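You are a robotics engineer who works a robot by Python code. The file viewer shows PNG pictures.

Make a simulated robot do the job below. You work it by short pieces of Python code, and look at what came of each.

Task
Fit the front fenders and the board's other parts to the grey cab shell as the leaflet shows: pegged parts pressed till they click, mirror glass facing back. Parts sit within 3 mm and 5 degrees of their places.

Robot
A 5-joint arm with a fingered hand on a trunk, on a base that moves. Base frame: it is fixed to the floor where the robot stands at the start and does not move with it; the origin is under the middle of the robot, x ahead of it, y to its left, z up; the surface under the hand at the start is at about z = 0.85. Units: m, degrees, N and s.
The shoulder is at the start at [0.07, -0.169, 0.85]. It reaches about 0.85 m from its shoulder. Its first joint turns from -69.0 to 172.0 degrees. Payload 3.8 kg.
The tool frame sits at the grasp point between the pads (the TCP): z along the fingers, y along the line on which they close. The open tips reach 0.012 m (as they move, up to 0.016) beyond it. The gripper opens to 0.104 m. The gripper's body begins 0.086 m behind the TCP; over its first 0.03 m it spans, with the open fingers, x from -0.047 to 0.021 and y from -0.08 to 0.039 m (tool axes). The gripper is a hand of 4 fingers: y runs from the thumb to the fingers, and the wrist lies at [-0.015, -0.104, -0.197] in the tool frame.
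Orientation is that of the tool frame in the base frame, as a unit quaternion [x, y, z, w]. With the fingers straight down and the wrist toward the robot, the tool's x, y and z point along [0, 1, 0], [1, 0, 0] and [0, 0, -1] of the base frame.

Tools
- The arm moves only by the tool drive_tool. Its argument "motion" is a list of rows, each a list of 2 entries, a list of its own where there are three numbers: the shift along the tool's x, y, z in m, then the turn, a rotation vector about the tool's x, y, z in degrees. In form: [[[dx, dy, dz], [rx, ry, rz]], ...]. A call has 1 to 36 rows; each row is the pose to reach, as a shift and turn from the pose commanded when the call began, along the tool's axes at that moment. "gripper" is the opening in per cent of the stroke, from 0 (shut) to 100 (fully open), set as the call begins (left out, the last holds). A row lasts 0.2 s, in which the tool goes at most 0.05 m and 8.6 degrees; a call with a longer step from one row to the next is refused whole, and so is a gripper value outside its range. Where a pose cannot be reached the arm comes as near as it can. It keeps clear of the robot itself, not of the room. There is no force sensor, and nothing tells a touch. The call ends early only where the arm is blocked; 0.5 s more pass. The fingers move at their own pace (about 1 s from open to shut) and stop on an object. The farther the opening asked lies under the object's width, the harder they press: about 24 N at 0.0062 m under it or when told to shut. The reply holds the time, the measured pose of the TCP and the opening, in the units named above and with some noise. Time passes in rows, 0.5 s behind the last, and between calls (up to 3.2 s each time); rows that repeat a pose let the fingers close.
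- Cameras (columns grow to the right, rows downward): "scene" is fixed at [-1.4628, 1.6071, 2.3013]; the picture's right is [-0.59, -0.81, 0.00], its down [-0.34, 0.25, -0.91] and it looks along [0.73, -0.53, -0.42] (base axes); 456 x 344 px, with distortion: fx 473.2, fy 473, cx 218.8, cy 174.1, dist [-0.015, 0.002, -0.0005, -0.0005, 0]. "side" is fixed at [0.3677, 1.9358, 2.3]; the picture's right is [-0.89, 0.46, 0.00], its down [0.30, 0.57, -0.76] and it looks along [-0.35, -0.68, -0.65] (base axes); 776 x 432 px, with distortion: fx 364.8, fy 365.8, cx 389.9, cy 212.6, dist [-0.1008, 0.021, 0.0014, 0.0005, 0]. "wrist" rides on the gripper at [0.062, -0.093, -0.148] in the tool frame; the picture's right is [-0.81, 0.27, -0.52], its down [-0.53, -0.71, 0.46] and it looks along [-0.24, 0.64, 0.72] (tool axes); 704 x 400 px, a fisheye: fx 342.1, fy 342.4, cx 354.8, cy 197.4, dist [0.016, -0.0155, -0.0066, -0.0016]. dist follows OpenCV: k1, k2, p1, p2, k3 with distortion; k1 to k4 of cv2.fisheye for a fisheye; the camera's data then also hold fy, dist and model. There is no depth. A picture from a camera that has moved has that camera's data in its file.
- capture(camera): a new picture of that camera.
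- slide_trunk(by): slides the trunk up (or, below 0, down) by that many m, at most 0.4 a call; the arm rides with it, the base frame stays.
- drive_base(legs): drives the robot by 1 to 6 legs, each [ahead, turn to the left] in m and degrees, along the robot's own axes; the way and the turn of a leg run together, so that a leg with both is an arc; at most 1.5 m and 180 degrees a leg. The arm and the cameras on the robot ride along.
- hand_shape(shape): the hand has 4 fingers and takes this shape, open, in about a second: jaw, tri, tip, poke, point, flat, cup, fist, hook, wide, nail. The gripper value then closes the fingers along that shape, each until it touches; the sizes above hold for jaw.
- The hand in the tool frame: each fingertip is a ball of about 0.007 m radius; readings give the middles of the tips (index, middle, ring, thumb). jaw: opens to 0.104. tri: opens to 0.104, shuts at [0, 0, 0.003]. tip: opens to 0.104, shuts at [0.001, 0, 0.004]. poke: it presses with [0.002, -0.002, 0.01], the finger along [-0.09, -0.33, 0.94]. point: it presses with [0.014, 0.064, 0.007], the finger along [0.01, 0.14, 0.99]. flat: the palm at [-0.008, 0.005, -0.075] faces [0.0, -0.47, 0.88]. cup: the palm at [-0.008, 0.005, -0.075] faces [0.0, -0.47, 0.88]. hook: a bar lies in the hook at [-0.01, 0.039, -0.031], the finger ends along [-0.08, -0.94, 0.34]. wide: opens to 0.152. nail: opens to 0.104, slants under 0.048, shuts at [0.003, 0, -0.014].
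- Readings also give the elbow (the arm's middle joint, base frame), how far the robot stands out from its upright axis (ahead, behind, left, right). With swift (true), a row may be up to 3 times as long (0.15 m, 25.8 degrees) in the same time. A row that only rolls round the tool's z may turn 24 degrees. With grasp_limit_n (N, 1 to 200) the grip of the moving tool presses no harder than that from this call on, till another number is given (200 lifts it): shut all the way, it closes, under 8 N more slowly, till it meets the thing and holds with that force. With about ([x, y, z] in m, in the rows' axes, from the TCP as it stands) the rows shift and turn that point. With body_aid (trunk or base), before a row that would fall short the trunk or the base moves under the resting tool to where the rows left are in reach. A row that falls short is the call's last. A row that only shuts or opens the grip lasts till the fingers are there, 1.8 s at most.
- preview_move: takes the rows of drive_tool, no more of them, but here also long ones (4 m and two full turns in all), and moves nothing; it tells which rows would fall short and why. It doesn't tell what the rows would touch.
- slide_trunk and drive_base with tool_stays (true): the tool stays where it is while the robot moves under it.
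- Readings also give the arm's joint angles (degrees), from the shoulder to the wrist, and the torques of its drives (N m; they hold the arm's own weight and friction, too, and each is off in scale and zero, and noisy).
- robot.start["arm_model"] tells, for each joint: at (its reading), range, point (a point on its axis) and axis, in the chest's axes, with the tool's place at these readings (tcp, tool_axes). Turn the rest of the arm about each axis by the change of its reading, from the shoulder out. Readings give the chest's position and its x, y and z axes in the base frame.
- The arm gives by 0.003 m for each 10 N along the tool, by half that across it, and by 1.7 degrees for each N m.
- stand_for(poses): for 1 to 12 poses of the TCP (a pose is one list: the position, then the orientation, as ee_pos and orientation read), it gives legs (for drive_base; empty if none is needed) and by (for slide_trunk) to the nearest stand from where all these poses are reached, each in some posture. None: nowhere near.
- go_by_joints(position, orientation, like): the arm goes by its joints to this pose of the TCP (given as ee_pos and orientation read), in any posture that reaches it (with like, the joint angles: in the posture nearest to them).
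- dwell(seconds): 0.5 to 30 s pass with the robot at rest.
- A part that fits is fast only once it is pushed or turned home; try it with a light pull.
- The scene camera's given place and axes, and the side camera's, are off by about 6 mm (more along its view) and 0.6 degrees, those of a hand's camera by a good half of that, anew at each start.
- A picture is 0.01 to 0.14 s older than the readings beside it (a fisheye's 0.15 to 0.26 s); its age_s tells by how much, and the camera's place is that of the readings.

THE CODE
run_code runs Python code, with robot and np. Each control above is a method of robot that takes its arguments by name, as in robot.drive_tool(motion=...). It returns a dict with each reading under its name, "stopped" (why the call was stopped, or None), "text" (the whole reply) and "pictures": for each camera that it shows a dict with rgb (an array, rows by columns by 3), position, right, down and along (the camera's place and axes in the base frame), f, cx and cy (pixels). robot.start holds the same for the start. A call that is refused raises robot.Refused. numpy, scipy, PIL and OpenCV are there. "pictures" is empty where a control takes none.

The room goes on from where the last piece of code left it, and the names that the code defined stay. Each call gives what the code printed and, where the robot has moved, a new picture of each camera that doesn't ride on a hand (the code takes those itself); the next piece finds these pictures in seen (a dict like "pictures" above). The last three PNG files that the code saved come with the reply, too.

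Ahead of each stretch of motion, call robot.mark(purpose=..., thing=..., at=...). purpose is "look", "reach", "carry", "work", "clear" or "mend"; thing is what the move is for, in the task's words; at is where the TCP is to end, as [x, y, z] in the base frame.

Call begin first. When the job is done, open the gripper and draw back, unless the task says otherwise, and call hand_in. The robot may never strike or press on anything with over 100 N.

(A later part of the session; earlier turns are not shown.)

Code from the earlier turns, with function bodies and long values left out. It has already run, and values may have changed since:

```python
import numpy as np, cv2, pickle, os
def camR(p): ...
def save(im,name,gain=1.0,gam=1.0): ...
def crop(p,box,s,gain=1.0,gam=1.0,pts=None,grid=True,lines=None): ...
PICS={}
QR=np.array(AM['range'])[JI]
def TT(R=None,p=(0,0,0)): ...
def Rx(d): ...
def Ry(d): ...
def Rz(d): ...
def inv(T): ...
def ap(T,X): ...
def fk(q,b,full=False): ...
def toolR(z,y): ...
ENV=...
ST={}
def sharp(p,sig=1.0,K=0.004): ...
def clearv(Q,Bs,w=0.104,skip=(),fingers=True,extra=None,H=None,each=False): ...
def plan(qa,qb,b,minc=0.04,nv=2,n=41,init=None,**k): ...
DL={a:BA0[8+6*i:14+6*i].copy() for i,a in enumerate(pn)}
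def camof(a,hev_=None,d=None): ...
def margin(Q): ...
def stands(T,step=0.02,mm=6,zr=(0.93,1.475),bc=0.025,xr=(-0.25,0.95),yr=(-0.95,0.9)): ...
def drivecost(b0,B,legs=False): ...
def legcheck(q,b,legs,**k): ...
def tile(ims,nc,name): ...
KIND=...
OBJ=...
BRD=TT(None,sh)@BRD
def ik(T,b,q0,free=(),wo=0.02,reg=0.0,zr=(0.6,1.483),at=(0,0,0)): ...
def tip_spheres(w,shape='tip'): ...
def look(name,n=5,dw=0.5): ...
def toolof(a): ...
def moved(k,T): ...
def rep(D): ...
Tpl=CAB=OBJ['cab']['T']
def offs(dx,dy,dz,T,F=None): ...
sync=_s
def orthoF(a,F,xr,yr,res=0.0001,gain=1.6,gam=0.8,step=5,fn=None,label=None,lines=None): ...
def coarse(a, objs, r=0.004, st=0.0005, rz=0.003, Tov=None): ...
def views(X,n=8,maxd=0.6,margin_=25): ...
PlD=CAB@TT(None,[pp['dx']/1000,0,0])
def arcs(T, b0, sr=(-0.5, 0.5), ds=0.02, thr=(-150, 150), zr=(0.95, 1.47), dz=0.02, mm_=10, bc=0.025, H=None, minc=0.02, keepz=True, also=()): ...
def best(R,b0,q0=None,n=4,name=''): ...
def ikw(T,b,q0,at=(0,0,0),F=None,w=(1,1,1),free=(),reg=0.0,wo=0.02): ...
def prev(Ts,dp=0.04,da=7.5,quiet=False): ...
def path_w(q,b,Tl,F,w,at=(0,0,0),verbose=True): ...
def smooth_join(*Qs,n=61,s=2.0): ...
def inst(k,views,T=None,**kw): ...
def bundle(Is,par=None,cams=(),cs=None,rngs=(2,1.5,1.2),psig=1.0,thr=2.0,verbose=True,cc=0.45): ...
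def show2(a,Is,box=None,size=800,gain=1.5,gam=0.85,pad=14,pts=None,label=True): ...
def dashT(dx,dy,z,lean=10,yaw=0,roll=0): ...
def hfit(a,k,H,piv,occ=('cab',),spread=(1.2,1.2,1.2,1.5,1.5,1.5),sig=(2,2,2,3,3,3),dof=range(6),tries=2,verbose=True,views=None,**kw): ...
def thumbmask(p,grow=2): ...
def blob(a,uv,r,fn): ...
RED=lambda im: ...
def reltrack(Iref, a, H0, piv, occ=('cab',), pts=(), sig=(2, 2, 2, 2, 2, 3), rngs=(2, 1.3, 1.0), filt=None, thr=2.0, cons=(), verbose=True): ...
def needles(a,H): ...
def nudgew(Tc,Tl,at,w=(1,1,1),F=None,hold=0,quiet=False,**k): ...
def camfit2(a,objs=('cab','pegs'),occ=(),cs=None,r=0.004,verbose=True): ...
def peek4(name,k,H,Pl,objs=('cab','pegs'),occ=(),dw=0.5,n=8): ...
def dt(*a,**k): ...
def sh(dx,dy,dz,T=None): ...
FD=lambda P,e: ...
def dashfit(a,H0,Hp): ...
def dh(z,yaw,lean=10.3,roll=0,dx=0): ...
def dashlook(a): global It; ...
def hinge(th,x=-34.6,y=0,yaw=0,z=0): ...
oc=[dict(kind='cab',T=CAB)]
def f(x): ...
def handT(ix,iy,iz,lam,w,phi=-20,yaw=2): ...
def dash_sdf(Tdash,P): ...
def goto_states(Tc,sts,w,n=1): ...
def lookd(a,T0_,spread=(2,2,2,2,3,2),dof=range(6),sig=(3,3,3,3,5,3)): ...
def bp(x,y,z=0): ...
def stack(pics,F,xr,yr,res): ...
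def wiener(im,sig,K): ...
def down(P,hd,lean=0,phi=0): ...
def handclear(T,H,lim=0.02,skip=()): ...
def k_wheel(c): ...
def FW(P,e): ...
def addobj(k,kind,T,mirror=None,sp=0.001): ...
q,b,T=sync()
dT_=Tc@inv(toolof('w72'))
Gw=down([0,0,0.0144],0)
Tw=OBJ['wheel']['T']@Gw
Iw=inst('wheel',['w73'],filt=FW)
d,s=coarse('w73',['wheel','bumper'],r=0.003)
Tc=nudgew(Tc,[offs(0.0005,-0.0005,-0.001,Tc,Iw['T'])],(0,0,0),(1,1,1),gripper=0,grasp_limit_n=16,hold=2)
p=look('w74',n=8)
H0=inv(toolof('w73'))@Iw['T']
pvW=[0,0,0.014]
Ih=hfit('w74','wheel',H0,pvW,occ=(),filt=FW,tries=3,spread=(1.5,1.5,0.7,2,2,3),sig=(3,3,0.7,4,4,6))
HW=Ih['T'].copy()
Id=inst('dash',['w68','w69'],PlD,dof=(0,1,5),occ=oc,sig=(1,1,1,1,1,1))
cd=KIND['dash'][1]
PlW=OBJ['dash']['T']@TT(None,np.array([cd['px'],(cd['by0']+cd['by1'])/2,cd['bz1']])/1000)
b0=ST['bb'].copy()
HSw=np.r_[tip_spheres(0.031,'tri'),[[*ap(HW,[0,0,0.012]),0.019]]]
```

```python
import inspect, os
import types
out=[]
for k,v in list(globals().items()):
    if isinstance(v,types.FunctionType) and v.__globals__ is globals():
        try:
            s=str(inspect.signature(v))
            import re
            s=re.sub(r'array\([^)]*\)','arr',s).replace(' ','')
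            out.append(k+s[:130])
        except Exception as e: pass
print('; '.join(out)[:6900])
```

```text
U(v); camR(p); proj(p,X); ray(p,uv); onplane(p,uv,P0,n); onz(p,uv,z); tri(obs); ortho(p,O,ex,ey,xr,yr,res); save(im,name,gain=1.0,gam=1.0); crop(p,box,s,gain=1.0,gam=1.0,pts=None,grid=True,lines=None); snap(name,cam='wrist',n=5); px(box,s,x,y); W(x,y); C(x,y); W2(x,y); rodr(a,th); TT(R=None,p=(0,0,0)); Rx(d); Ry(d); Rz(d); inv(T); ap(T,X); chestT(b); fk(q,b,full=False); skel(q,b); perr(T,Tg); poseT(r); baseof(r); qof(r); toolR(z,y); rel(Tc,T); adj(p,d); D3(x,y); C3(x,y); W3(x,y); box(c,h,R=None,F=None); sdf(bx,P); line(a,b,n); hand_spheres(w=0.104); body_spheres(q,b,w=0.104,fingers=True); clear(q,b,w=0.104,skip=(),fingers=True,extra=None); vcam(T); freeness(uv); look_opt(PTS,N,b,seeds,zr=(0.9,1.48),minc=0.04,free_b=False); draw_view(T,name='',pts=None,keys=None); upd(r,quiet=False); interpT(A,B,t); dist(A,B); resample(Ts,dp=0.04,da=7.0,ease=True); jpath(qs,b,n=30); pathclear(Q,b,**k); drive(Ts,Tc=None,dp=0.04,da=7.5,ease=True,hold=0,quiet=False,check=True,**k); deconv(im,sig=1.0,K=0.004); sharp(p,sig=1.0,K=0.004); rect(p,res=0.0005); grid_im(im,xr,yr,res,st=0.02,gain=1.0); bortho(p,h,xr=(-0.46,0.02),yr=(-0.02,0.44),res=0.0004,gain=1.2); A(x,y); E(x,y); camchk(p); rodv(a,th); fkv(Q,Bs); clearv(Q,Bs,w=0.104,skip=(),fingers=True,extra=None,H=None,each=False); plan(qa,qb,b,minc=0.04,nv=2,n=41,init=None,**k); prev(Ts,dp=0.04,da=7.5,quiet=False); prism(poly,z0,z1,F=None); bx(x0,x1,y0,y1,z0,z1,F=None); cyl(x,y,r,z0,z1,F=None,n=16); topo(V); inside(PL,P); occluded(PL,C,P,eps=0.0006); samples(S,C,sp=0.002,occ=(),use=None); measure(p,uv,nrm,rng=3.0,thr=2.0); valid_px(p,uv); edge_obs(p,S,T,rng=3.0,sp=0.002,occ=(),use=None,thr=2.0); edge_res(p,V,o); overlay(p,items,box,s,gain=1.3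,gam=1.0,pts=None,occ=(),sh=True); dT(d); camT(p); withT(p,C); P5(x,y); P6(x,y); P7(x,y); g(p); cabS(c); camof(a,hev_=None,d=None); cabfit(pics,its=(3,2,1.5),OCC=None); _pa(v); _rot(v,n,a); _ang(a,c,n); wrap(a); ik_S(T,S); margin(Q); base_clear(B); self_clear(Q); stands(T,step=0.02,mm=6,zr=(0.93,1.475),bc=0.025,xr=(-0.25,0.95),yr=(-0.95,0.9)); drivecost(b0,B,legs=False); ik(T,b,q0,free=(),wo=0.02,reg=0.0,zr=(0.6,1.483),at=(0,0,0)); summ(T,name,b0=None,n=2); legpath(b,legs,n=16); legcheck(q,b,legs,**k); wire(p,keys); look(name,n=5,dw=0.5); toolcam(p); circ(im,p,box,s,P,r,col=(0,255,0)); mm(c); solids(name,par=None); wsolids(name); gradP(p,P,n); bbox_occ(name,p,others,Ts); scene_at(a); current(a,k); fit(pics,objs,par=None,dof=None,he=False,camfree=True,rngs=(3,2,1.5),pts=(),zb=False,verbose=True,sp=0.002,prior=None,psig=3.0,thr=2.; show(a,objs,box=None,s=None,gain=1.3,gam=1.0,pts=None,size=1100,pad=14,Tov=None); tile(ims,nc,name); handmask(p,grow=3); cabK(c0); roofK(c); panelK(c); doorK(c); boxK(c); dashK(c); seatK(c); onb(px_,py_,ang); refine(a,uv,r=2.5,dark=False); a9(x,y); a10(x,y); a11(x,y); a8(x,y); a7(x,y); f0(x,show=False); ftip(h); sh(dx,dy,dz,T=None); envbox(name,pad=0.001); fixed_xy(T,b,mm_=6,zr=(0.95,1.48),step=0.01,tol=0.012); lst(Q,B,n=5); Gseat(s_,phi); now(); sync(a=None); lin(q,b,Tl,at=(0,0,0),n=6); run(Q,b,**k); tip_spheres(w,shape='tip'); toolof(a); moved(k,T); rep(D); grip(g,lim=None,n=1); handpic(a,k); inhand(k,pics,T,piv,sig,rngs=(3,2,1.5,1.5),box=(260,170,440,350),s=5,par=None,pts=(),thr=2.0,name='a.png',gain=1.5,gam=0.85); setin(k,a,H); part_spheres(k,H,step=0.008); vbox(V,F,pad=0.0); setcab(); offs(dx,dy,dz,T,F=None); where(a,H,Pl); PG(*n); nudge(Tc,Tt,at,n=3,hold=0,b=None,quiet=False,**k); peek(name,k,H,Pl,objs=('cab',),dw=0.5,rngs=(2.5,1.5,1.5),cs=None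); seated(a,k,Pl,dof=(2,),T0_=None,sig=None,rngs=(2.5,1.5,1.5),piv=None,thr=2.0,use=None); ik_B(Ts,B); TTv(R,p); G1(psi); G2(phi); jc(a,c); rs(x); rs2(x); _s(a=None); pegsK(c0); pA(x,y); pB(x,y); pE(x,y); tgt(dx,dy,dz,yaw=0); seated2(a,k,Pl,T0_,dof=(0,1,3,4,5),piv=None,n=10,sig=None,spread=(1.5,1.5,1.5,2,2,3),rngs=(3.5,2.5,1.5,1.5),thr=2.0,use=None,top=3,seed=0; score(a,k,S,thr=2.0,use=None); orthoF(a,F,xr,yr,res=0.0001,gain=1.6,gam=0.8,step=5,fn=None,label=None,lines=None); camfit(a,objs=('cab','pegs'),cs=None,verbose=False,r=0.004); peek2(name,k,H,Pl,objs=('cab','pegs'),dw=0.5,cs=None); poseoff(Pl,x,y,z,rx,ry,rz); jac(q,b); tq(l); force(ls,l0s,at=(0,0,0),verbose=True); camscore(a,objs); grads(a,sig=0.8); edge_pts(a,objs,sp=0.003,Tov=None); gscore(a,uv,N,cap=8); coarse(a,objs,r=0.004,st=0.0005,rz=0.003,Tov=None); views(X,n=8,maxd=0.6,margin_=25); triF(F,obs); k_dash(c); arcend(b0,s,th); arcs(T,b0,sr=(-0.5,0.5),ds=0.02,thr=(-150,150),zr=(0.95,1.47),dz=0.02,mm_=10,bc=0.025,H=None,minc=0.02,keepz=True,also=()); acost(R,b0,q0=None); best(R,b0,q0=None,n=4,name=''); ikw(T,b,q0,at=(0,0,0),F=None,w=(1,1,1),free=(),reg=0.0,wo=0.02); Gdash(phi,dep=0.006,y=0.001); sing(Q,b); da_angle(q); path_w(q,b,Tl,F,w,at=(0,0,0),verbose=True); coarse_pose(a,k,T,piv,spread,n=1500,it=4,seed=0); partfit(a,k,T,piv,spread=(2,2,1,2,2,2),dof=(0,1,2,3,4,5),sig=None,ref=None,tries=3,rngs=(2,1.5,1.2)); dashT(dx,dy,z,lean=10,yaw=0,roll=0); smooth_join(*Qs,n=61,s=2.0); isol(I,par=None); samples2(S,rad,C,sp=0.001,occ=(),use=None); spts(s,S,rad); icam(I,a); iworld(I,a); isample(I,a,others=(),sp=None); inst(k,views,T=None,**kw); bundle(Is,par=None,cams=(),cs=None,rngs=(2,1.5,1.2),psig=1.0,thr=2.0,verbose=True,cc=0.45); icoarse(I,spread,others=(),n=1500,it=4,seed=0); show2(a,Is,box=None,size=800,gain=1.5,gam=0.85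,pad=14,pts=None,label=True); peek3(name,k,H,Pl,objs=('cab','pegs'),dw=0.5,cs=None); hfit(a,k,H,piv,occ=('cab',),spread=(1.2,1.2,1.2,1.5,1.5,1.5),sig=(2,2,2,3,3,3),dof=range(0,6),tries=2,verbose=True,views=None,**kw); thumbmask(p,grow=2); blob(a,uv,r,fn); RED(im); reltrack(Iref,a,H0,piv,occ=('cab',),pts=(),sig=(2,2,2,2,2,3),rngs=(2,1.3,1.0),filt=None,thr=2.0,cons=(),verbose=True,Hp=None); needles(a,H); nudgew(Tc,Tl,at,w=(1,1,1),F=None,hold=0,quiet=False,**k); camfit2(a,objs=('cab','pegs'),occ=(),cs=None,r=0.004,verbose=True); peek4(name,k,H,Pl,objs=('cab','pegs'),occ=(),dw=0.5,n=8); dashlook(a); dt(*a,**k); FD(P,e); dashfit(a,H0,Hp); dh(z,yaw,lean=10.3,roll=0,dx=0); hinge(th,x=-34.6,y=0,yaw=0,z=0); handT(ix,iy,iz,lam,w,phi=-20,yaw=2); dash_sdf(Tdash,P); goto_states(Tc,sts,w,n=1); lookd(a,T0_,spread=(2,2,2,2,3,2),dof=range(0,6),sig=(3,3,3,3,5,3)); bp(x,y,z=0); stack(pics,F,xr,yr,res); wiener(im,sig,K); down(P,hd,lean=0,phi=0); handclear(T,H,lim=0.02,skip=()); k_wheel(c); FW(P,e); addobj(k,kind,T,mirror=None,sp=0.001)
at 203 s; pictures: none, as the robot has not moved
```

```python
print('; '.join(out)[6900:])
print(list(OBJ.keys())); print(list(ENV.keys()))
for k in KIND: print(k,{a:round(float(b),1) for a,b in KIND[k][1].items()})
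print(ST['q'],ST['b'],ST['bb'],ST['r']['t'])
print(HW.round(4))
```

```text
['cab', 'roof', 'panel', 'doorR', 'doorL', 'grille', 'bumper', 'hl1', 'hl2', 'dash', 'seatB', 'seatA', 'pegs', 'wheel']
['bench', 'wall', 'rwall', 'shelf', 'leaf', 'dbox', 'board', 'parts', 'wind', 'mir', 'seatB', 'c_floor', 'c_front', 'c_rear', 'c_post', 'c_plate', 'c_sideL', 'c_rpL', 'c_fpL', 'c_brkL', 'c_sideR', 'c_rpR', 'c_fpR', 'c_brkR', 'seatA', 'seatAb', 'seatBb', 'dash', 'dashk']
cab {'hw': 74.8, 'hl': 69.9, 'ts': 5.9, 'tr': 5.8, 'tf': 9.9, 'zs': 55.8, 'zt': 112.0, 'zb': -63.5, 'rpx': 13.8, 'rpy': 14.7, 'fpx': 13.8, 'fpy': 9.7, 'rib': 5.0, 'r1': 2.9, 'r2': 6.8, 'zw0': 70.0, 'zw1': 102.8, 'bx0': -69.9, 'bx1': -56.1, 'by': 103.6, 'bz0': 59.0, 'bz1': 64.2, 'a0': -53.6, 'a1': -19.3, 'a2': 29.0, 'a3': 60.7, 'zb2': -62.4}
roof {'hl': 71.7, 'hw': 77.2, 't': 7.9, 'bx0': -23.4, 'bx1': 14.5, 'bw': 21.1, 'bh': 22.2, 'vl': 21.1, 'vw': 67.2, 'vz0': 2.5, 'vz1': 7.4}
panel {'wb': 65.8, 'wt': 71.9, 'h': 23.9, 't': 8.0, 'sw': 61.5, 's0': -12.8, 's1': -8.3}
door {'l': 58.1, 'h': 21.9, 'cx': -43.5, 'cy': 1.6, 't': 8.2, 'sx0': -51.8, 'sx1': 51.3, 's0': -13.8, 's1': -9.1}
grille {'l': 32.0, 'h': 13.0, 't': 8.0}
bumper {'l': 74.3, 'h': 10.9, 't': 9.9}
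hl {'l': 14.7, 'h': 11.7, 't': 8.3}
dash {'d': 9.7, 'l': 55.9, 'h': 54.6, 'bx': 29.6, 'by0': 20.6, 'by1': 43.4, 'bz0': 35.1, 'bz1': 45.7, 'px': 23.4, 'gx': 0.0, 'gy': 27.8, 'gs': 15.0, 'gr': 7.0, 'gz': 54.7, 'zp': 3.0, 'e': -0.1, 'r': 3.3}
seat {'l': 19.6, 'w': 18.8, 'ch': 16.7, 'b0': 10.6, 'b1': 19.3, 'bh': 67.8, 'bw': 17.0, 'h0': 12.3, 'h1': 18.6, 'hh': 77.3, 'hw': 8.5, 'lean': 0.0}
pegs {'r': 2.0, 'h': 4.3, 'ch': 0.3, 'trx': 63.0, 'tfx': -61.9, 'tfy': 69.9, 'sx': 32.1, 'so': 42.5, 'si': 20.8, 'mx': -62.9, 'mo': 96.9, 'mi': 85.2, 'dx': -44.3, 'dl': 40.1, 'dr': -23.7, 'py': 47.9, 'pz': 39.0, 'gy': 22.0, 'gz': -17.4, 'hi': 48.1, 'ho': 64.1, 'hz': -17.3, 'by': 49.9, 'bz': -51.3, 'd1x': -37.1, 'd1z': 28.9, 'd2x': 28.1, 'd2z': 39.2, 'f1x': -20.8, 'f1z': -6.2, 'f2x': 23.2, 'f2z': -1.4, 'try': 66.9}
wheel {'rh': 6.2, 'h': 14.7, 'R': 16.1, 'rt': 2.2, 'rs': 1.4, 'z': 13.9}
[ 58.   17.9  34.4 -57.6  15.4] [ 0.2154  0.0114 33.0385  1.2293] [ 0.2157  0.0114 32.9631  1.2293] 203.5
[[ 0.061   0.9976 -0.0313 -0.0014]
 [ 0.998  -0.0615 -0.0166  0.0005]
 [-0.0185 -0.0302 -0.9994  0.019 ]
 [ 0.      0.      0.      1.    ]]
at 203 s; pictures: none, as the robot has not moved
```

```python
print(sorted([f for f in os.listdir('.') if f.endswith('.png')])[:200])
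print(list(PICS.keys())[-12:])
a=look('w75',n=5,dw=0)
tile([crop(sharp(PICS['w75']),(0,0,704,400),2,1.3,0.9,grid=False)],1,'a.png')
tile([crop(sharp(PICS['w70']),(0,0,704,400),2,1.3,0.9,grid=False)],1,'b.png')
```

```text
['a.png', 'b.png', 'c.png', 'sc.png', 'sd.png', 'w0.png']
['w63', 'w64', 'w65', 'w66', 'w67', 'w68', 'w69', 'w70', 'w71', 'w72', 'w73', 'w74']
at 203 s; pictures: a.png, b.png
```

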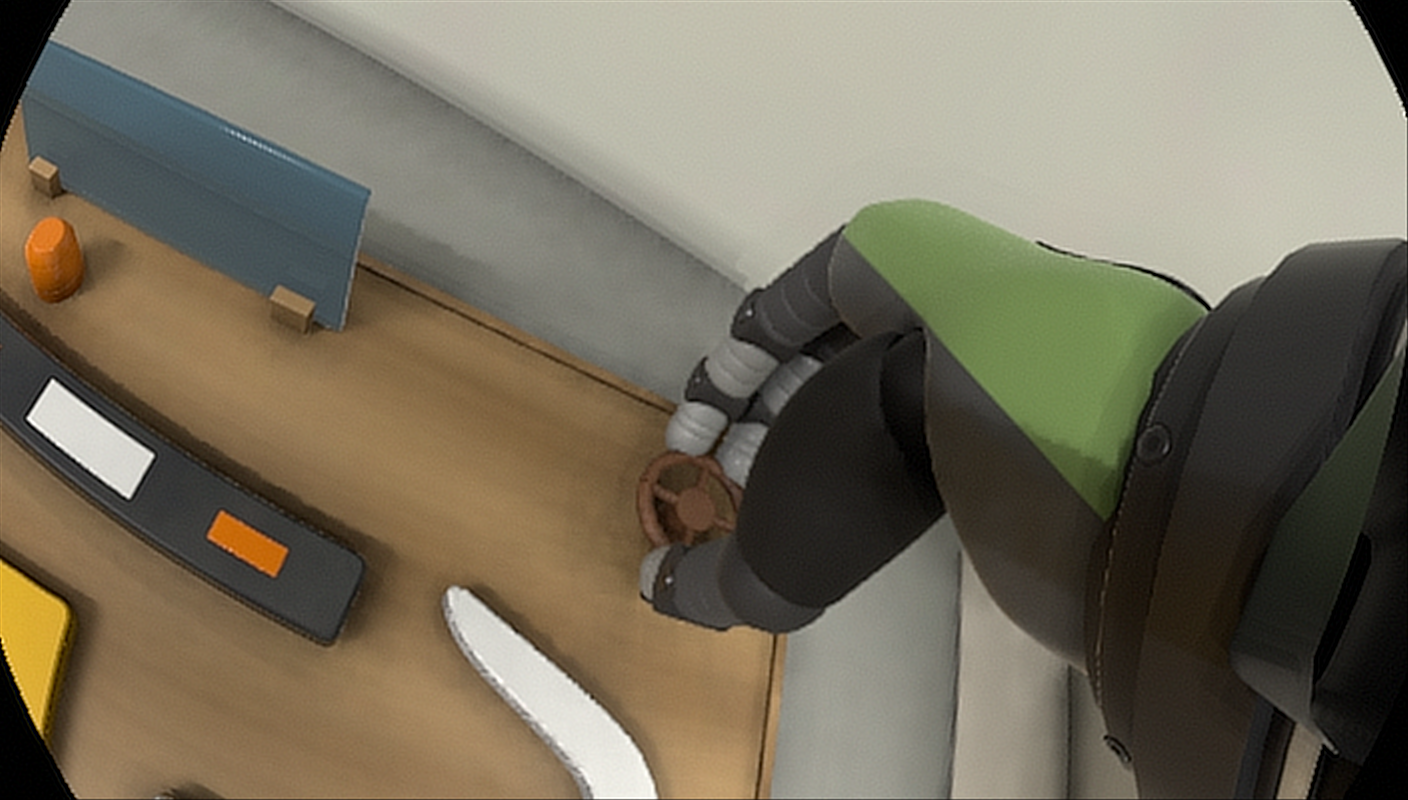

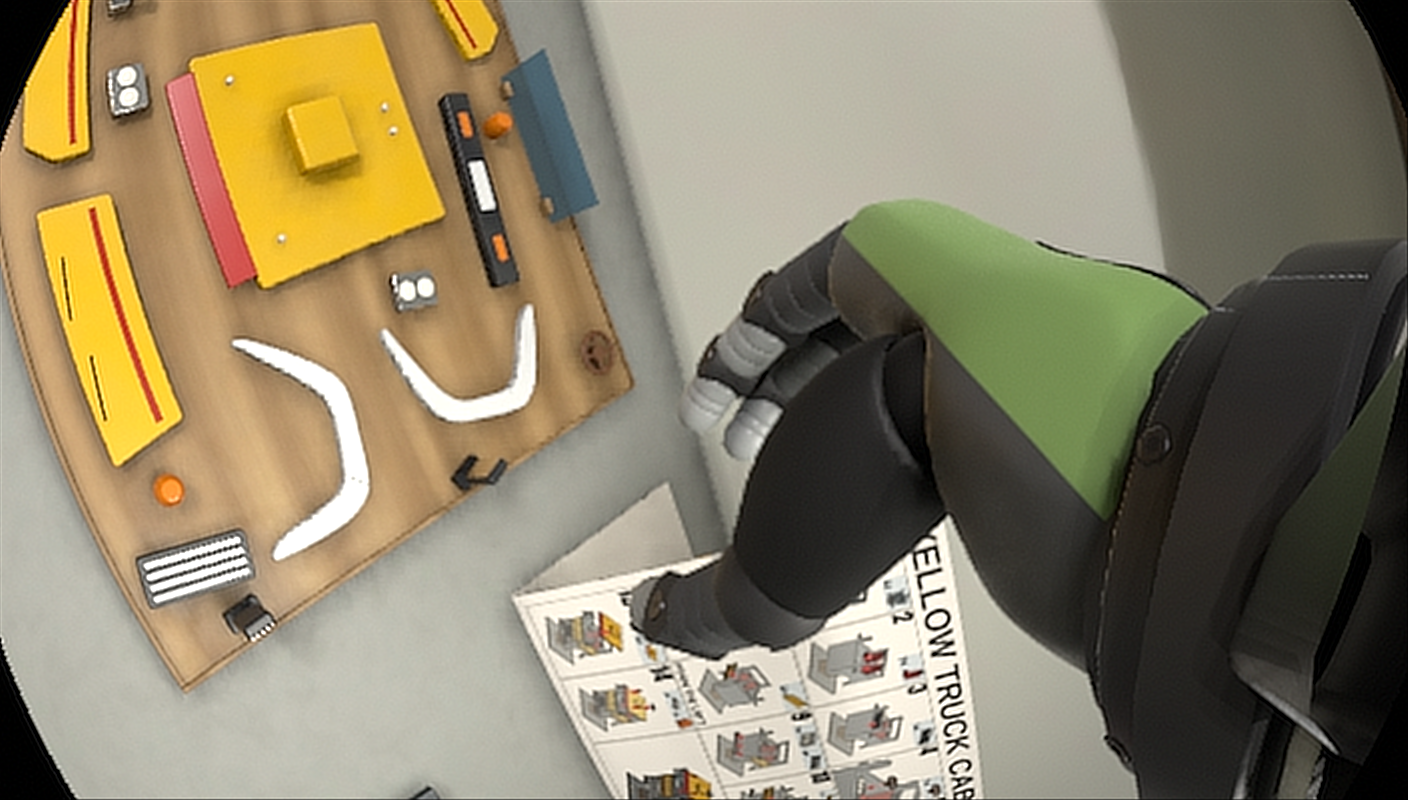

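```python
Tg=PlW@TT(Rz(90))@inv(HW)
q0,b0,T0n=sync()
print(q0.round(1),b0.round(4),T0n[:3,3].round(4))
R=arcs(Tg,b0,sr=(-0.3,0.1),thr=(-60,30),H=HSw,mm_=8)
best(R,b0,q0,n=8,name='w+90')
b1=b0.copy(); b1[2]-=28
q1,b1,d,a_=ik(Tg,b1,np.array([-37,137,94,55,65.]),free=[2],wo=0.1); print(q1.round(1),b1,d,a_,margin(q1))
```

```text
[ 57.9  18.   34.4 -57.5  15.4] [ 0.2154  0.0114 33.0832  1.2293] [1.0415 0.0856 0.8744]
w+90 none
[-37.5 136.6  94.1  54.8  64.7] [0.2154 0.0114 5.0377 1.2293] 1.2412670766236365e-13 1.48286136894553e-14 [10.3938]
at 203 s; pictures: none, as the robot has not moved
```

```python
atW=ap(HW,[0,0,0.0])
Th=offs(0,0,0.095,Tg)
qh,_,d,a_=ikw(Th,b1,q1,at=atW,F=CAB,w=(1,1,0.3)); print('hover',qh.round(1),d,a_)
Ql=path_w(q0,b0,[TT(None,[0,0,z])@T0n for z in np.linspace(0.01,0.07,7)],CAB,(1,1,0.3),at=atW)
print(Ql[-1].round(1))
print('hover at b0',fk(qh,b0)[:3,3].round(3))
Qp=plan(Ql[-1],qh,b0,minc=0.045,H=HSw)
print(type(Qp))
Qp=np.array(Qp[0] if isinstance(Qp,tuple) else Qp)
print(Qp[::5].round(0)); print(np.array([fk(q,b0)[:3,3] for q in Qp[::5]]).round(3))
print(clearv(Qp,b0,H=HSw,each=True))
Q=smooth_join(Ql,Qp); Ts=[fk(q,b0) for q in Q]; prev(Ts)
print(legcheck(qh,b0,[[0,b1[2]-b0[2]]],H=HSw))
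```

```text
hover [-28.3 139.7  88.9  68.9  69.9] 0.001268519716733469 [0.7096 0.5442 2.5313]
end q [ 59.7  18.8  44.9 -69.8  15.1] mm 0.00 deg [-0.1   0.   -0.72]
[ 59.7  18.8  44.9 -69.8  15.1]
hover at b0 [0.775 0.008 1.135]
<class 'tuple'>
[[ 60.  19.  45. -70.  15.]
 [ 69.  28.  56. -71.  21.]
 [ 73.  38.  65. -66.  27.]
 [ 65.  51.  71. -49.  34.]
 [ 45.  68.  74. -21.  44.]
 [ 20.  86.  75.  10.  53.]
 [ -0. 104.  79.  36.  60.]
 [-16. 122.  83.  54.  65.]
 [-28. 140.  89.  69.  70.]]
[[ 1.042  0.086  0.944]
 [ 1.102  0.012  1.146]
 [ 1.113 -0.096  1.291]
 [ 1.106 -0.212  1.353]
 [ 1.085 -0.264  1.367]
 [ 1.044 -0.202  1.342]
 [ 0.974 -0.099  1.273]
 [ 0.879 -0.025  1.198]
 [ 0.775  0.008  1.135]]
{'wall': 0.0338, 'shelf': 0.0354, 'leaf': 0.0269, 'board': 0.0534, 'parts': 0.0508, 'c_fpL': 0.0108, 'c_fpR': 0.0427}
40 every row is in reach
({'c_rear': 0.0452, 'c_rpL': 0.037, 'c_fpL': 0.0387}, 0.03, array([0.2154, 0.0114, 5.0377, 1.2293]))
at 203 s; pictures: scene, side
```

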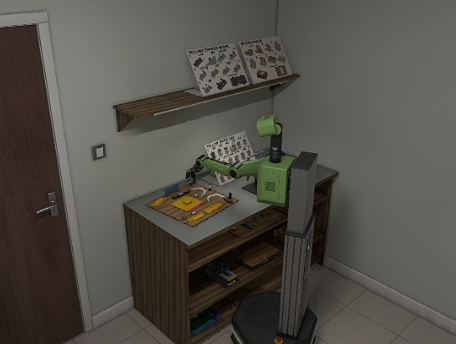

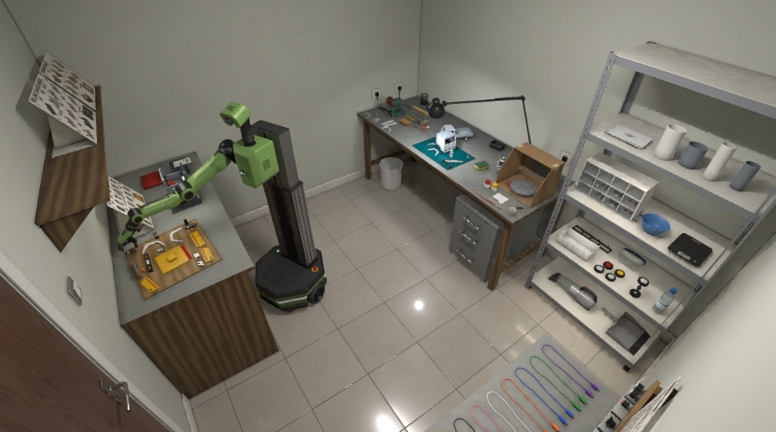

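```python
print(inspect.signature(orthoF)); 
print(views(bp(150,100,8),n=10)); print(views(bp(280,100,8),n=10))
print([ (i,round(float(clearv(Qp[i:i+1],b0,H=HSw)[0]),3)) for i in range(0,41,2)])
import dis
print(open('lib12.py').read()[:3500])
```

```text
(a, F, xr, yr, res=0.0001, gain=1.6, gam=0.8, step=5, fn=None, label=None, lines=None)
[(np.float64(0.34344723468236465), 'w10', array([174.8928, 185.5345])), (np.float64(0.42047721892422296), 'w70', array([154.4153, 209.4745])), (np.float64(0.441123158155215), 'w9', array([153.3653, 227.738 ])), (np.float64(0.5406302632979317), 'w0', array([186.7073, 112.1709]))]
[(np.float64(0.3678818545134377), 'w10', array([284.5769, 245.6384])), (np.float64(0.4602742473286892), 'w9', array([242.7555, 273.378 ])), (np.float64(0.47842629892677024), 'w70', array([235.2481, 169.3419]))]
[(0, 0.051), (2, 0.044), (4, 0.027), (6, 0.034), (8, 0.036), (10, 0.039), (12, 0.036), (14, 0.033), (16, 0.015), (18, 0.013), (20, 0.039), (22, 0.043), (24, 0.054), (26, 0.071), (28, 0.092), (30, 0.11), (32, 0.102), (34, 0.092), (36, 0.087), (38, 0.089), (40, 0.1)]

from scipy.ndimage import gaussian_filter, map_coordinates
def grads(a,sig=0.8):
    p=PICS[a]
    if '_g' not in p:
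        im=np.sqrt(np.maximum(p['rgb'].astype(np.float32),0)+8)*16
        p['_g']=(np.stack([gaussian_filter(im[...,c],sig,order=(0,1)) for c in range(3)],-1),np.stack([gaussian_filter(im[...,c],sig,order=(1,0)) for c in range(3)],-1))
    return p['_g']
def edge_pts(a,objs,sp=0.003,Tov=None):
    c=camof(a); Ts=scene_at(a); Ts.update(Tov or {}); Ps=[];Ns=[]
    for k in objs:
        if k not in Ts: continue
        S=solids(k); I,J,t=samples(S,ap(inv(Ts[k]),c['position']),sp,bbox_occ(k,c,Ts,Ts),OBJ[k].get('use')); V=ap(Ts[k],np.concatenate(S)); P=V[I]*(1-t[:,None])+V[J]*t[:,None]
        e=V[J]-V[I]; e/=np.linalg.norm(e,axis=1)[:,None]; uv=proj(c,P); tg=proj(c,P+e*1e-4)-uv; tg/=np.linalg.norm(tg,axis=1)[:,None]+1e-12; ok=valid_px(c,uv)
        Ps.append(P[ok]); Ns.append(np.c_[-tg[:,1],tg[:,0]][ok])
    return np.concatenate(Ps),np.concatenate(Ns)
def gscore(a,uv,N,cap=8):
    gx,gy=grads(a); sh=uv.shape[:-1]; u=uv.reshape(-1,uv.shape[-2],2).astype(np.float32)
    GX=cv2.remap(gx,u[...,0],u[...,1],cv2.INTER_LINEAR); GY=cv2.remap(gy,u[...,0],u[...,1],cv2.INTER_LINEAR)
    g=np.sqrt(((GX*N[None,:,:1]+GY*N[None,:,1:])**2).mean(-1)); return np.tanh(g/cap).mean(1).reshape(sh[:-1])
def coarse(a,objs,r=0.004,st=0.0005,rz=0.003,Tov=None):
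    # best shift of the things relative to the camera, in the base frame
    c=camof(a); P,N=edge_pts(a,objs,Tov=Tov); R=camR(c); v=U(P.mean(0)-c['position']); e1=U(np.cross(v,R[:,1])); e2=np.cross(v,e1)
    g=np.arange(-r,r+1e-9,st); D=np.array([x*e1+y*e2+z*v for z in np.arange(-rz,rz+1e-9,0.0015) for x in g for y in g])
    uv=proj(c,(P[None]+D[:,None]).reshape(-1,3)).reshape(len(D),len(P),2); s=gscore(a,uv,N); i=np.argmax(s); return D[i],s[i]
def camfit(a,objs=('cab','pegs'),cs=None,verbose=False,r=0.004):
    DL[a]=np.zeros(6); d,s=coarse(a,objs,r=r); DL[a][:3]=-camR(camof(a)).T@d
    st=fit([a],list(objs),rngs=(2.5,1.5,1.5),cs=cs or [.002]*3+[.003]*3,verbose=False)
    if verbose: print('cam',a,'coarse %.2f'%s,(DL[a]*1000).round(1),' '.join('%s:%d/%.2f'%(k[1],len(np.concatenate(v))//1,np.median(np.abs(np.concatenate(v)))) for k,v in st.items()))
at 203 s; pictures: none, as the robot has not moved
```

```python
print(bp(0,0,0),BRD[:3,3],BRD[:3,:3].round(3))
Fb=lambda z: TT(BRD[:3,:3],bp(0,0,z))
ims=[orthoF(a,Fb(8),(70,360),(20,180),res=0.0003,gain=1.0,gam=1.0,step=20) for a in ['w70','w10']]
print(ims[0].shape)
tile(ims,1,'a.png')
```

```text
[ 0.6836 -0.0585  0.8566] [ 0.6836 -0.0585  0.8566] [[ 0.967 -0.254  0.   ]
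 [ 0.254  0.967  0.   ]
 [ 0.     0.     1.   ]]
(534, 967, 3)
at 203 s; pictures: a.png
```

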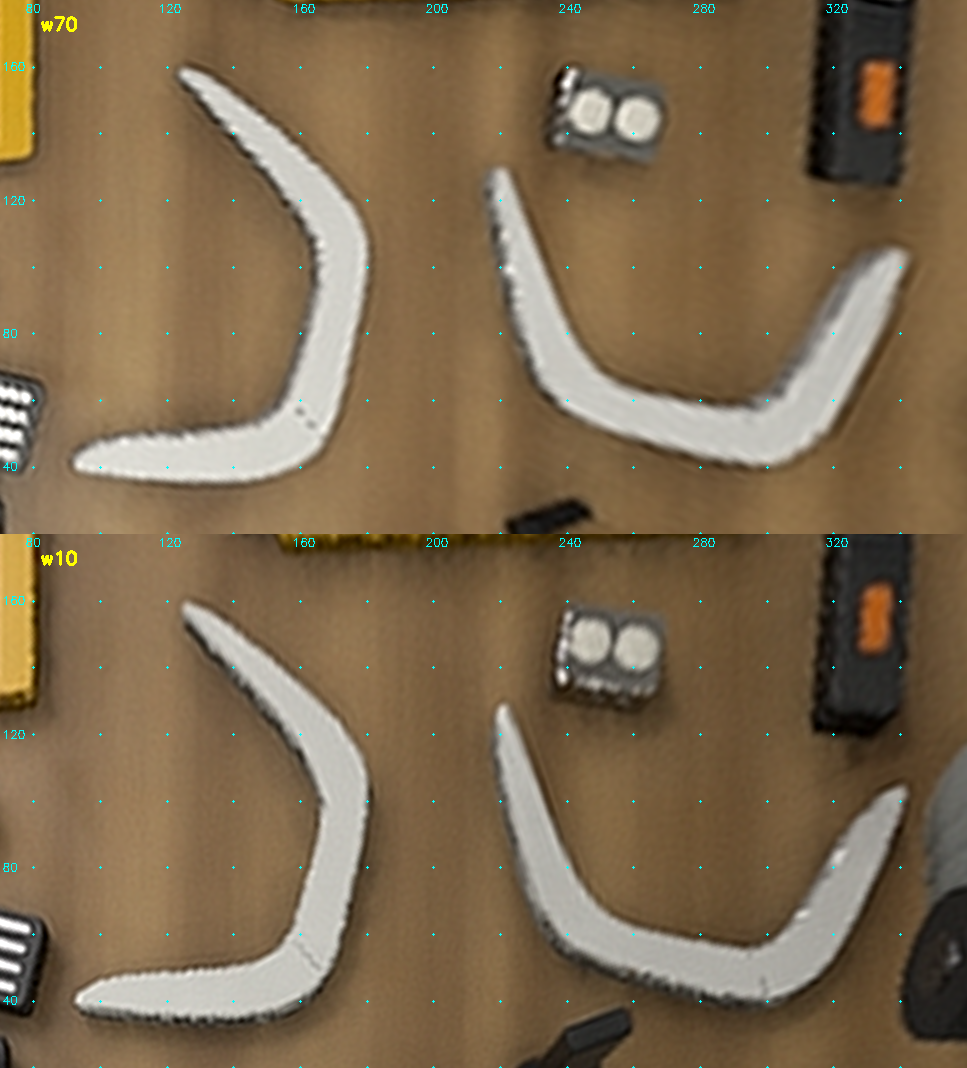

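```python
Lc=np.array([1.0,-0.25,1.0]); print(views(Lc,n=12,maxd=0.8))
ks=[k for k in PICS if not k.startswith('h_')]; print(ks[:20])
tile([crop(PICS[k],(0,0,704,400),0.7,1.0,1.0,grid=False) for k in ks[:12]],3,'a.png')
```

```text
[(np.float64(0.20016799106312388), 'w4', array([153.8002,  79.6578])), (np.float64(0.28900657082108655), 'w3', array([201.9212, 189.4851])), (np.float64(0.3166554684133714), 'w49', array([ 80.0089, 208.8193])), (np.float64(0.31687809661641697), 'w48', array([ 80.4995, 206.7045])), (np.float64(0.31719392558852993), 'w40', array([ 78.486 , 207.9884])), (np.float64(0.31819680822741814), 'w45', array([ 82.8011, 214.1627])), (np.float64(0.31820909369273387), 'w47', array([ 80.4418, 212.1744])), (np.float64(0.31848197298483377), 'w39', array([ 77.5389, 212.0084])), (np.float64(0.31912634438337995), 'w43', array([ 79.7623, 213.0356])), (np.float64(0.3191305900347628), 'w34', array([ 81.546 , 225.4946])), (np.float64(0.3191767054838341), 'w38', array([ 80.3502, 212.5299])), (np.float64(0.31949026559658006), 'w44', array([ 80.9807, 211.9934]))]
['w0', 'sc0', 'sd0', 'w1', 'w2', 'w3', 'w4', 'w5', 'w6', 'w7', 'w7b', 'w7c', 'w8', 'w9', 'w10', 'w11', 'sd1', 'sc1', 'w12', 'w13']
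at 203 s; pictures: a.png
```

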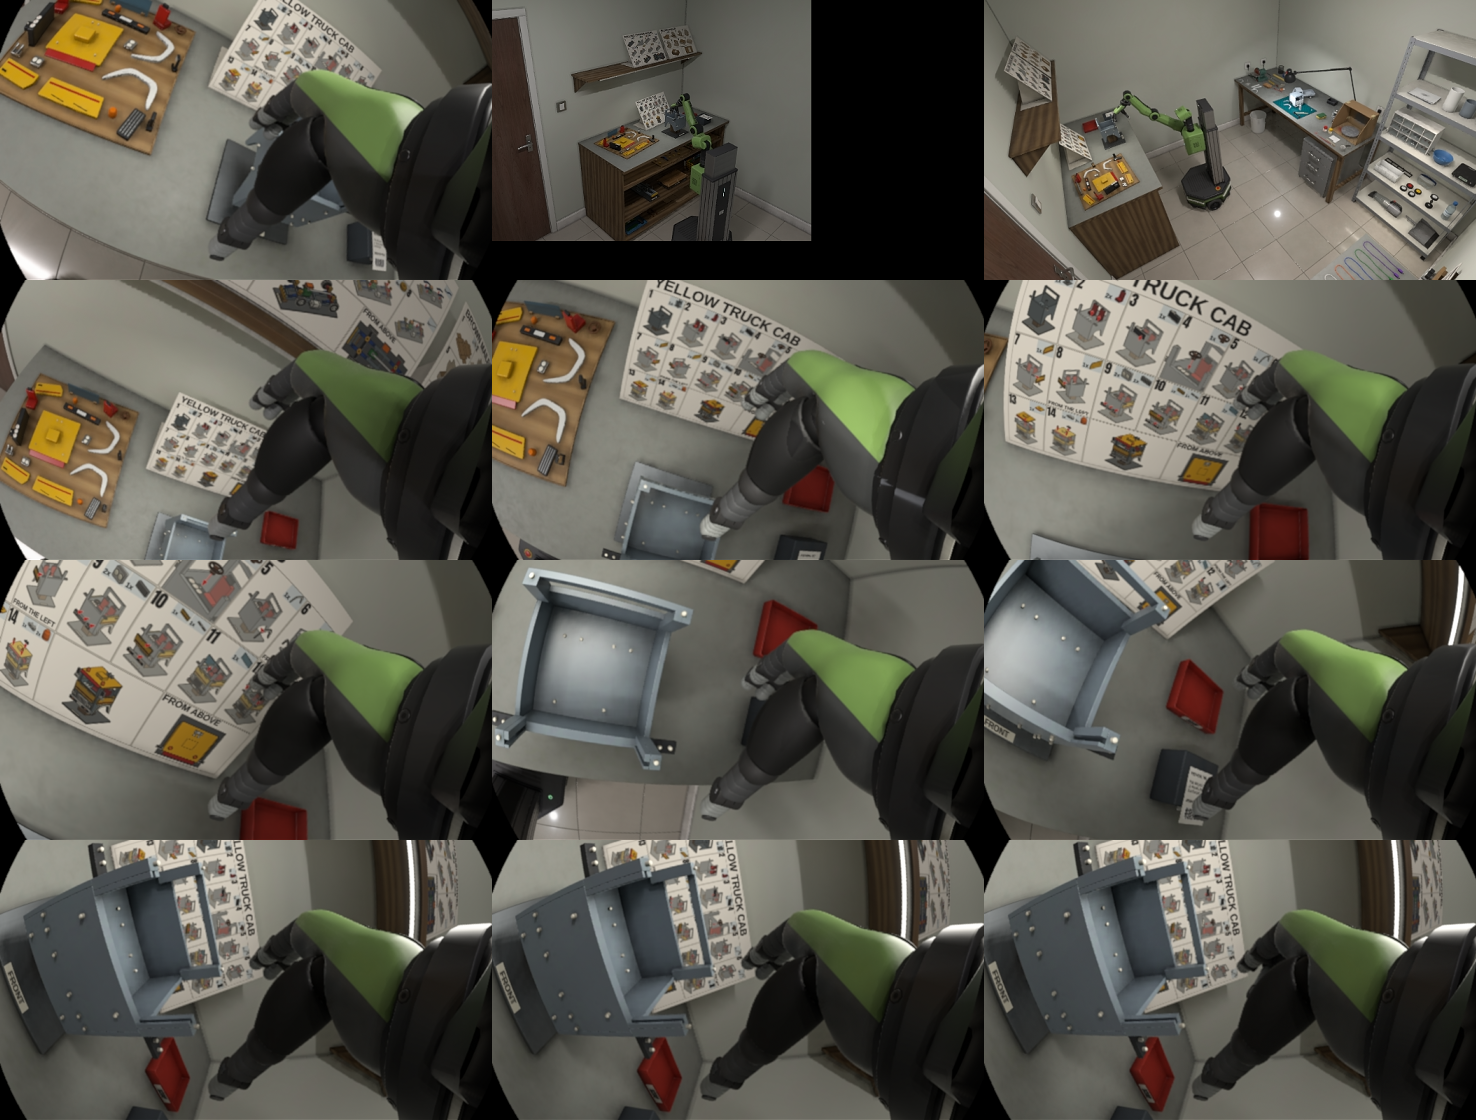

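```python
p=sharp(PICS['w4'])
tile([crop(p,(330,0,480,130),6,1.3,1.0,grid=False),crop(p,(90,130,220,260),6,1.3,1.0,grid=False),crop(p,(190,70,320,200),6,1.3,1.0,grid=False),crop(p,(120,10,250,140),6,1.3,1.0,grid=False)],2,'a.png')
p=sharp(PICS['w3'])
tile([crop(p,(300,70,440,190),7,1.3,1.0,grid=False),crop(p,(20,90,160,210),7,1.3,1.0,grid=False)],2,'b.png')
```

```text
at 203 s; pictures: a.png, b.png
```

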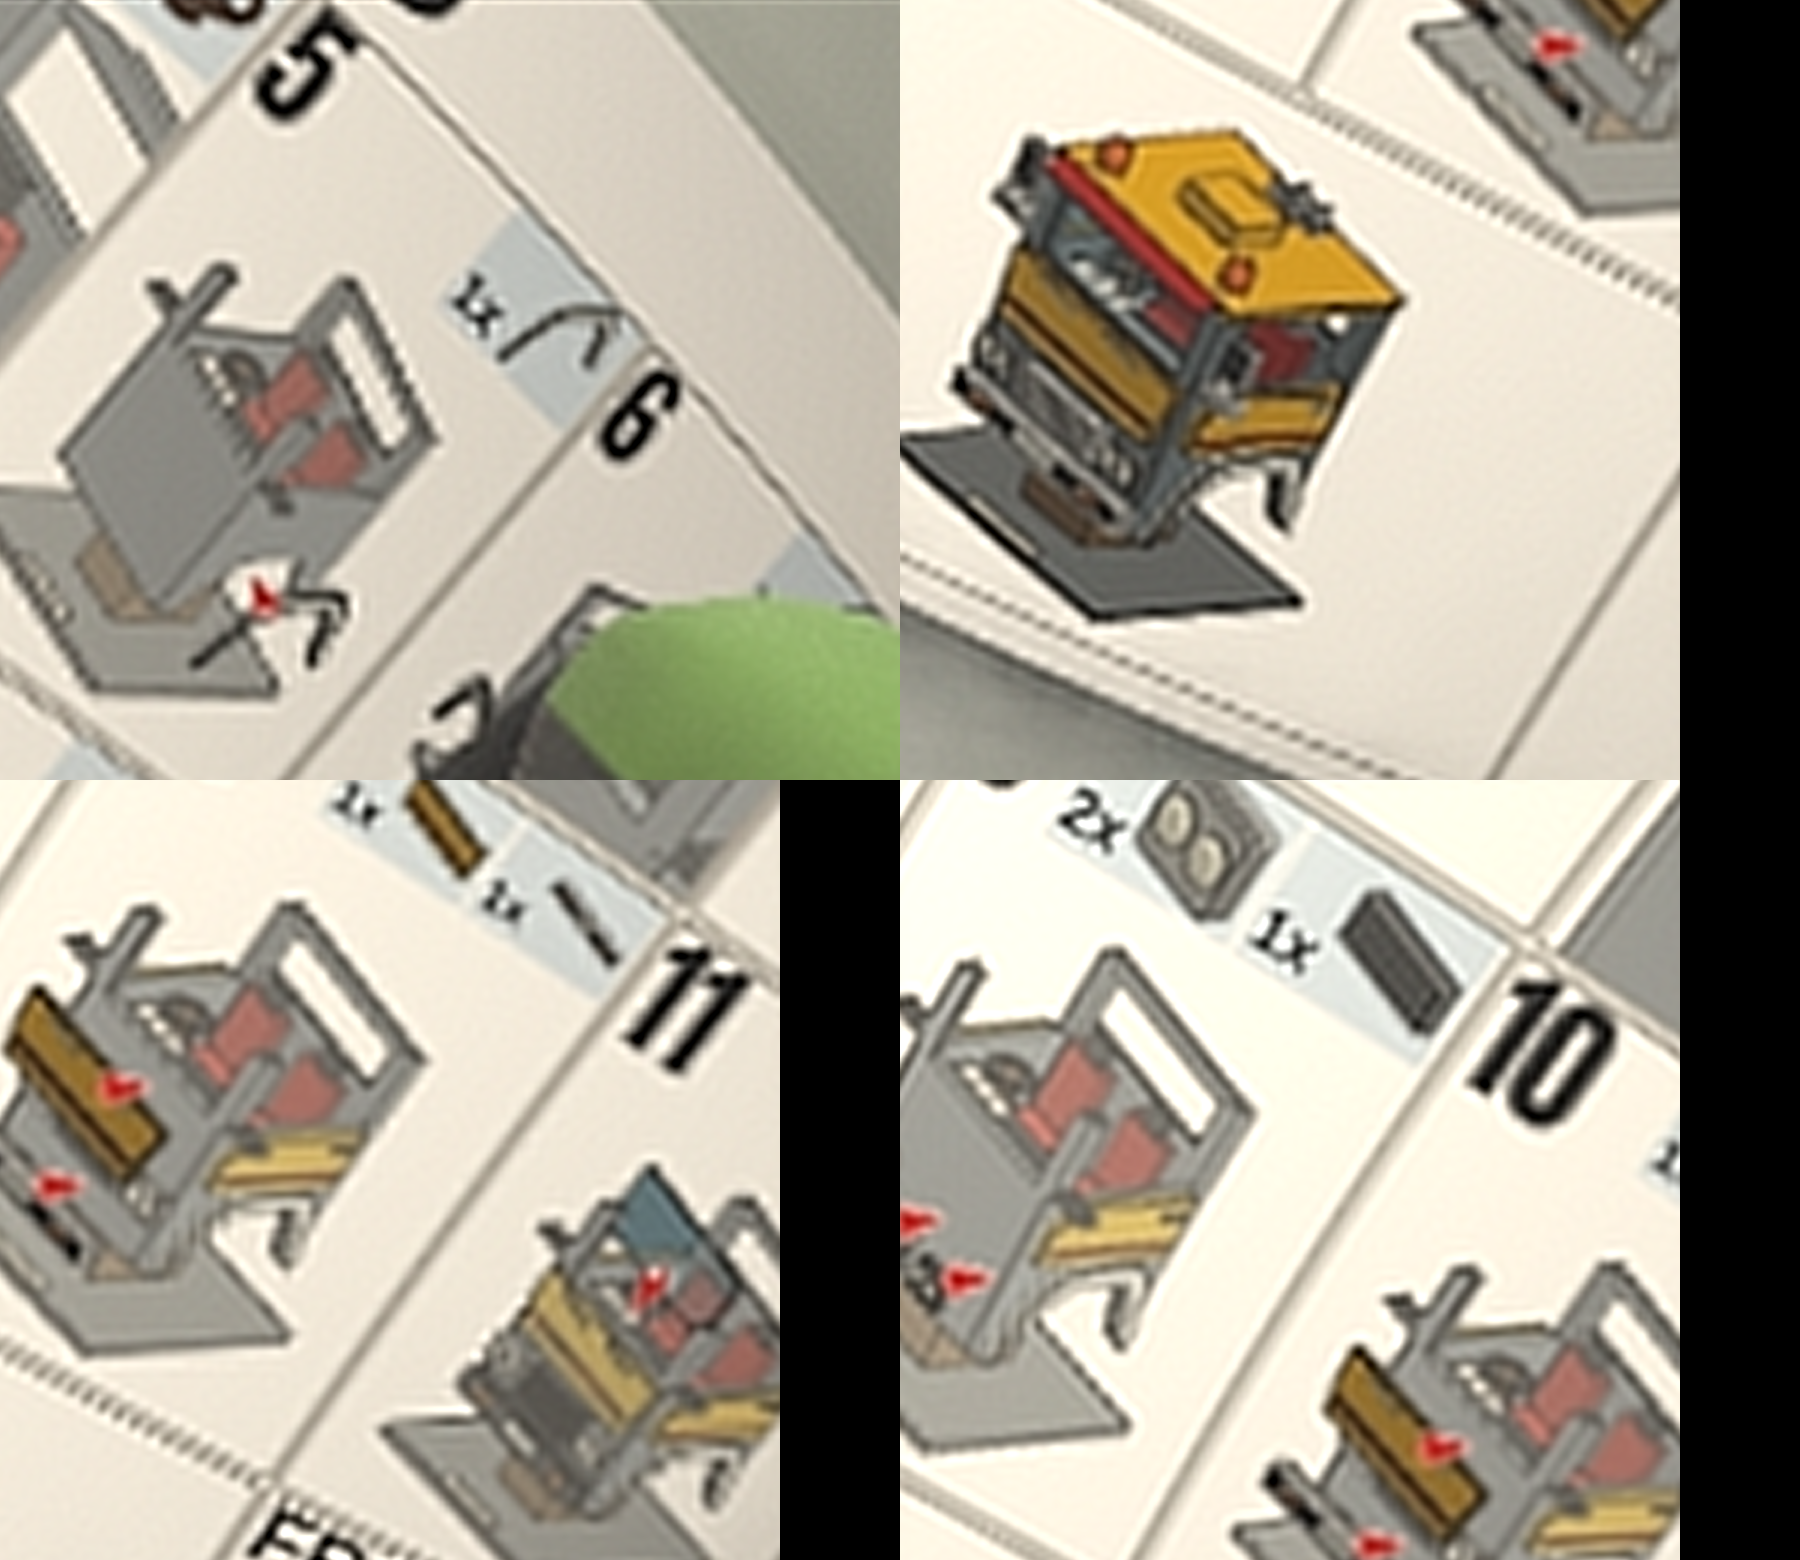

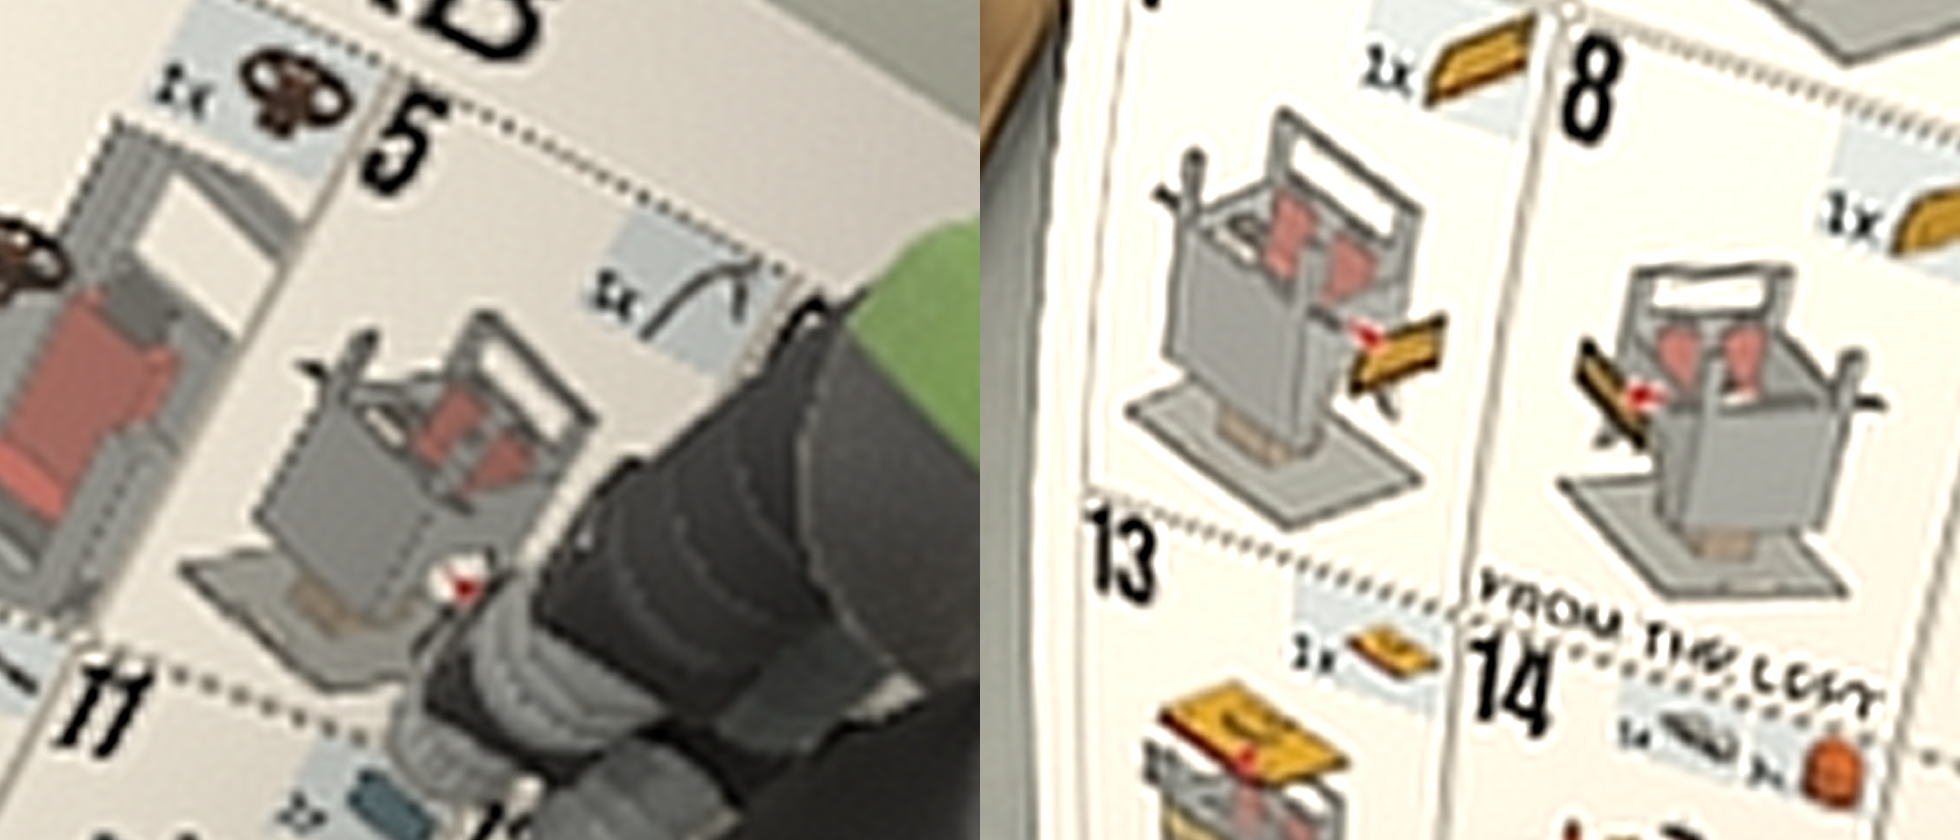

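```python
print(QR.tolist())
# rough fender frame: x rear, y up, z outward
F1r=TT(BRD[:3,:3]@Rz(-90-15.6),bp(166,80,0))
PlF=CAB@TT(np.array([[1,0,0],[0,0,1],[0,-1,0.]]).T,[0.001,-0.0748,-0.004])
def Gf(sg,lean=0,phi=0,z=0.0075,slope=6):
    # tool in the part's frame; sg=+1: fingers on top side, sg=-1: thumb on top
    return TT(Rz(slope)@toolR([0,0,-1],[0,sg,0])@Ry(lean)@Rx(phi),[0,0,z])@TT(None,[0,0,-0.0035])
Hs=tip_spheres(0.016,'tri')
for sg in (-1,1):
  for lean,phi in ((0,0),(25,0),(-25,0),(0,15),(0,-15)):
    G=Gf(sg,lean,phi); Hh=Hs[Hs[:,2]<-0.02]
    for nm,T in (('pick',F1r@G),('place',PlF@G)):
        hc=handclear(T,Hh,0.005)
        Qs,Bs=stands(T,step=0.03,mm=10)
        if len(Qs):
            c=drivecost(b0,Bs); i=np.argmin(c); print(sg,lean,phi,nm,len(Qs),Qs[i].round(0),Bs[i].round(2),{k:v for k,v in hc.items() if k!='parts'})
        else: print(sg,lean,phi,nm,0,hc)
```

```text
[[-66.0, 170.0], [-23.0, 147.0], [2.0, 144.0], [-115.0, 115.0], [-172.0, 172.0]]
-1 0 0 pick 0 {}
-1 0 0 place 2027 [ -46.  111.   45.  102. -133.] [ 0.22  0.   15.87  1.08] {}
-1 25 0 pick 34 [ 36.  58.  23. -82. 133.] [ 0.62  0.88 -4.55  1.23] {}
-1 25 0 place 2999 [ -46.   95.   66.   67. -129.] [ 0.23  0.01 13.77  1.23] {}
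-1 -25 0 pick 47 [-54. 133.  59.  94.   1.] [ 0.19  0.   47.06  1.05] {}
-1 -25 0 place 1026 [ -56.   82.   26.   99. -141.] [ 0.08 -0.36 71.26  1.23] {}
-1 0 15 pick 0 {}
-1 0 15 place 1696 [ -40.   74.   28.  100. -134.] [ 0.1  -0.22 56.21  1.23] {}
-1 0 -15 pick 0 {}
-1 0 -15 place 1608 [ -56.  121.   56.   80. -139.] [0.23 0.02 7.6  1.17] {}
1 0 0 pick 1281 [ 12.  17. 101. -80.  29.] [ 0.21  0.02 32.81  1.29] {}
1 0 0 place 0 {'bench': -16.9, 'dbox': -2.6}
1 25 0 pick 1797 [-48.  90. 112. -34. 140.] [ 0.22  0.   51.97  1.26] {'mir': -12.3}
1 25 0 place 0 {'bench': -8.2}
1 -25 0 pick 1739 [   2.   43.  111. -105.   42.] [ 0.2   0.01 54.56  1.23] {}
1 -25 0 place 0 {'bench': -25.9}
1 0 15 pick 791 [  29.    8.   94. -102.   18.] [ 0.22  0.01 25.64  1.23] {'mir': 4.8}
1 0 15 place 0 {'dbox': -22.3}
1 0 -15 pick 2323 [ -9.  47. 118. -77.  66.] [ 0.2   0.   49.31  1.23] {}
1 0 -15 place 0 {'bench': -65.1}
at 203 s; pictures: none, as the robot has not moved
```

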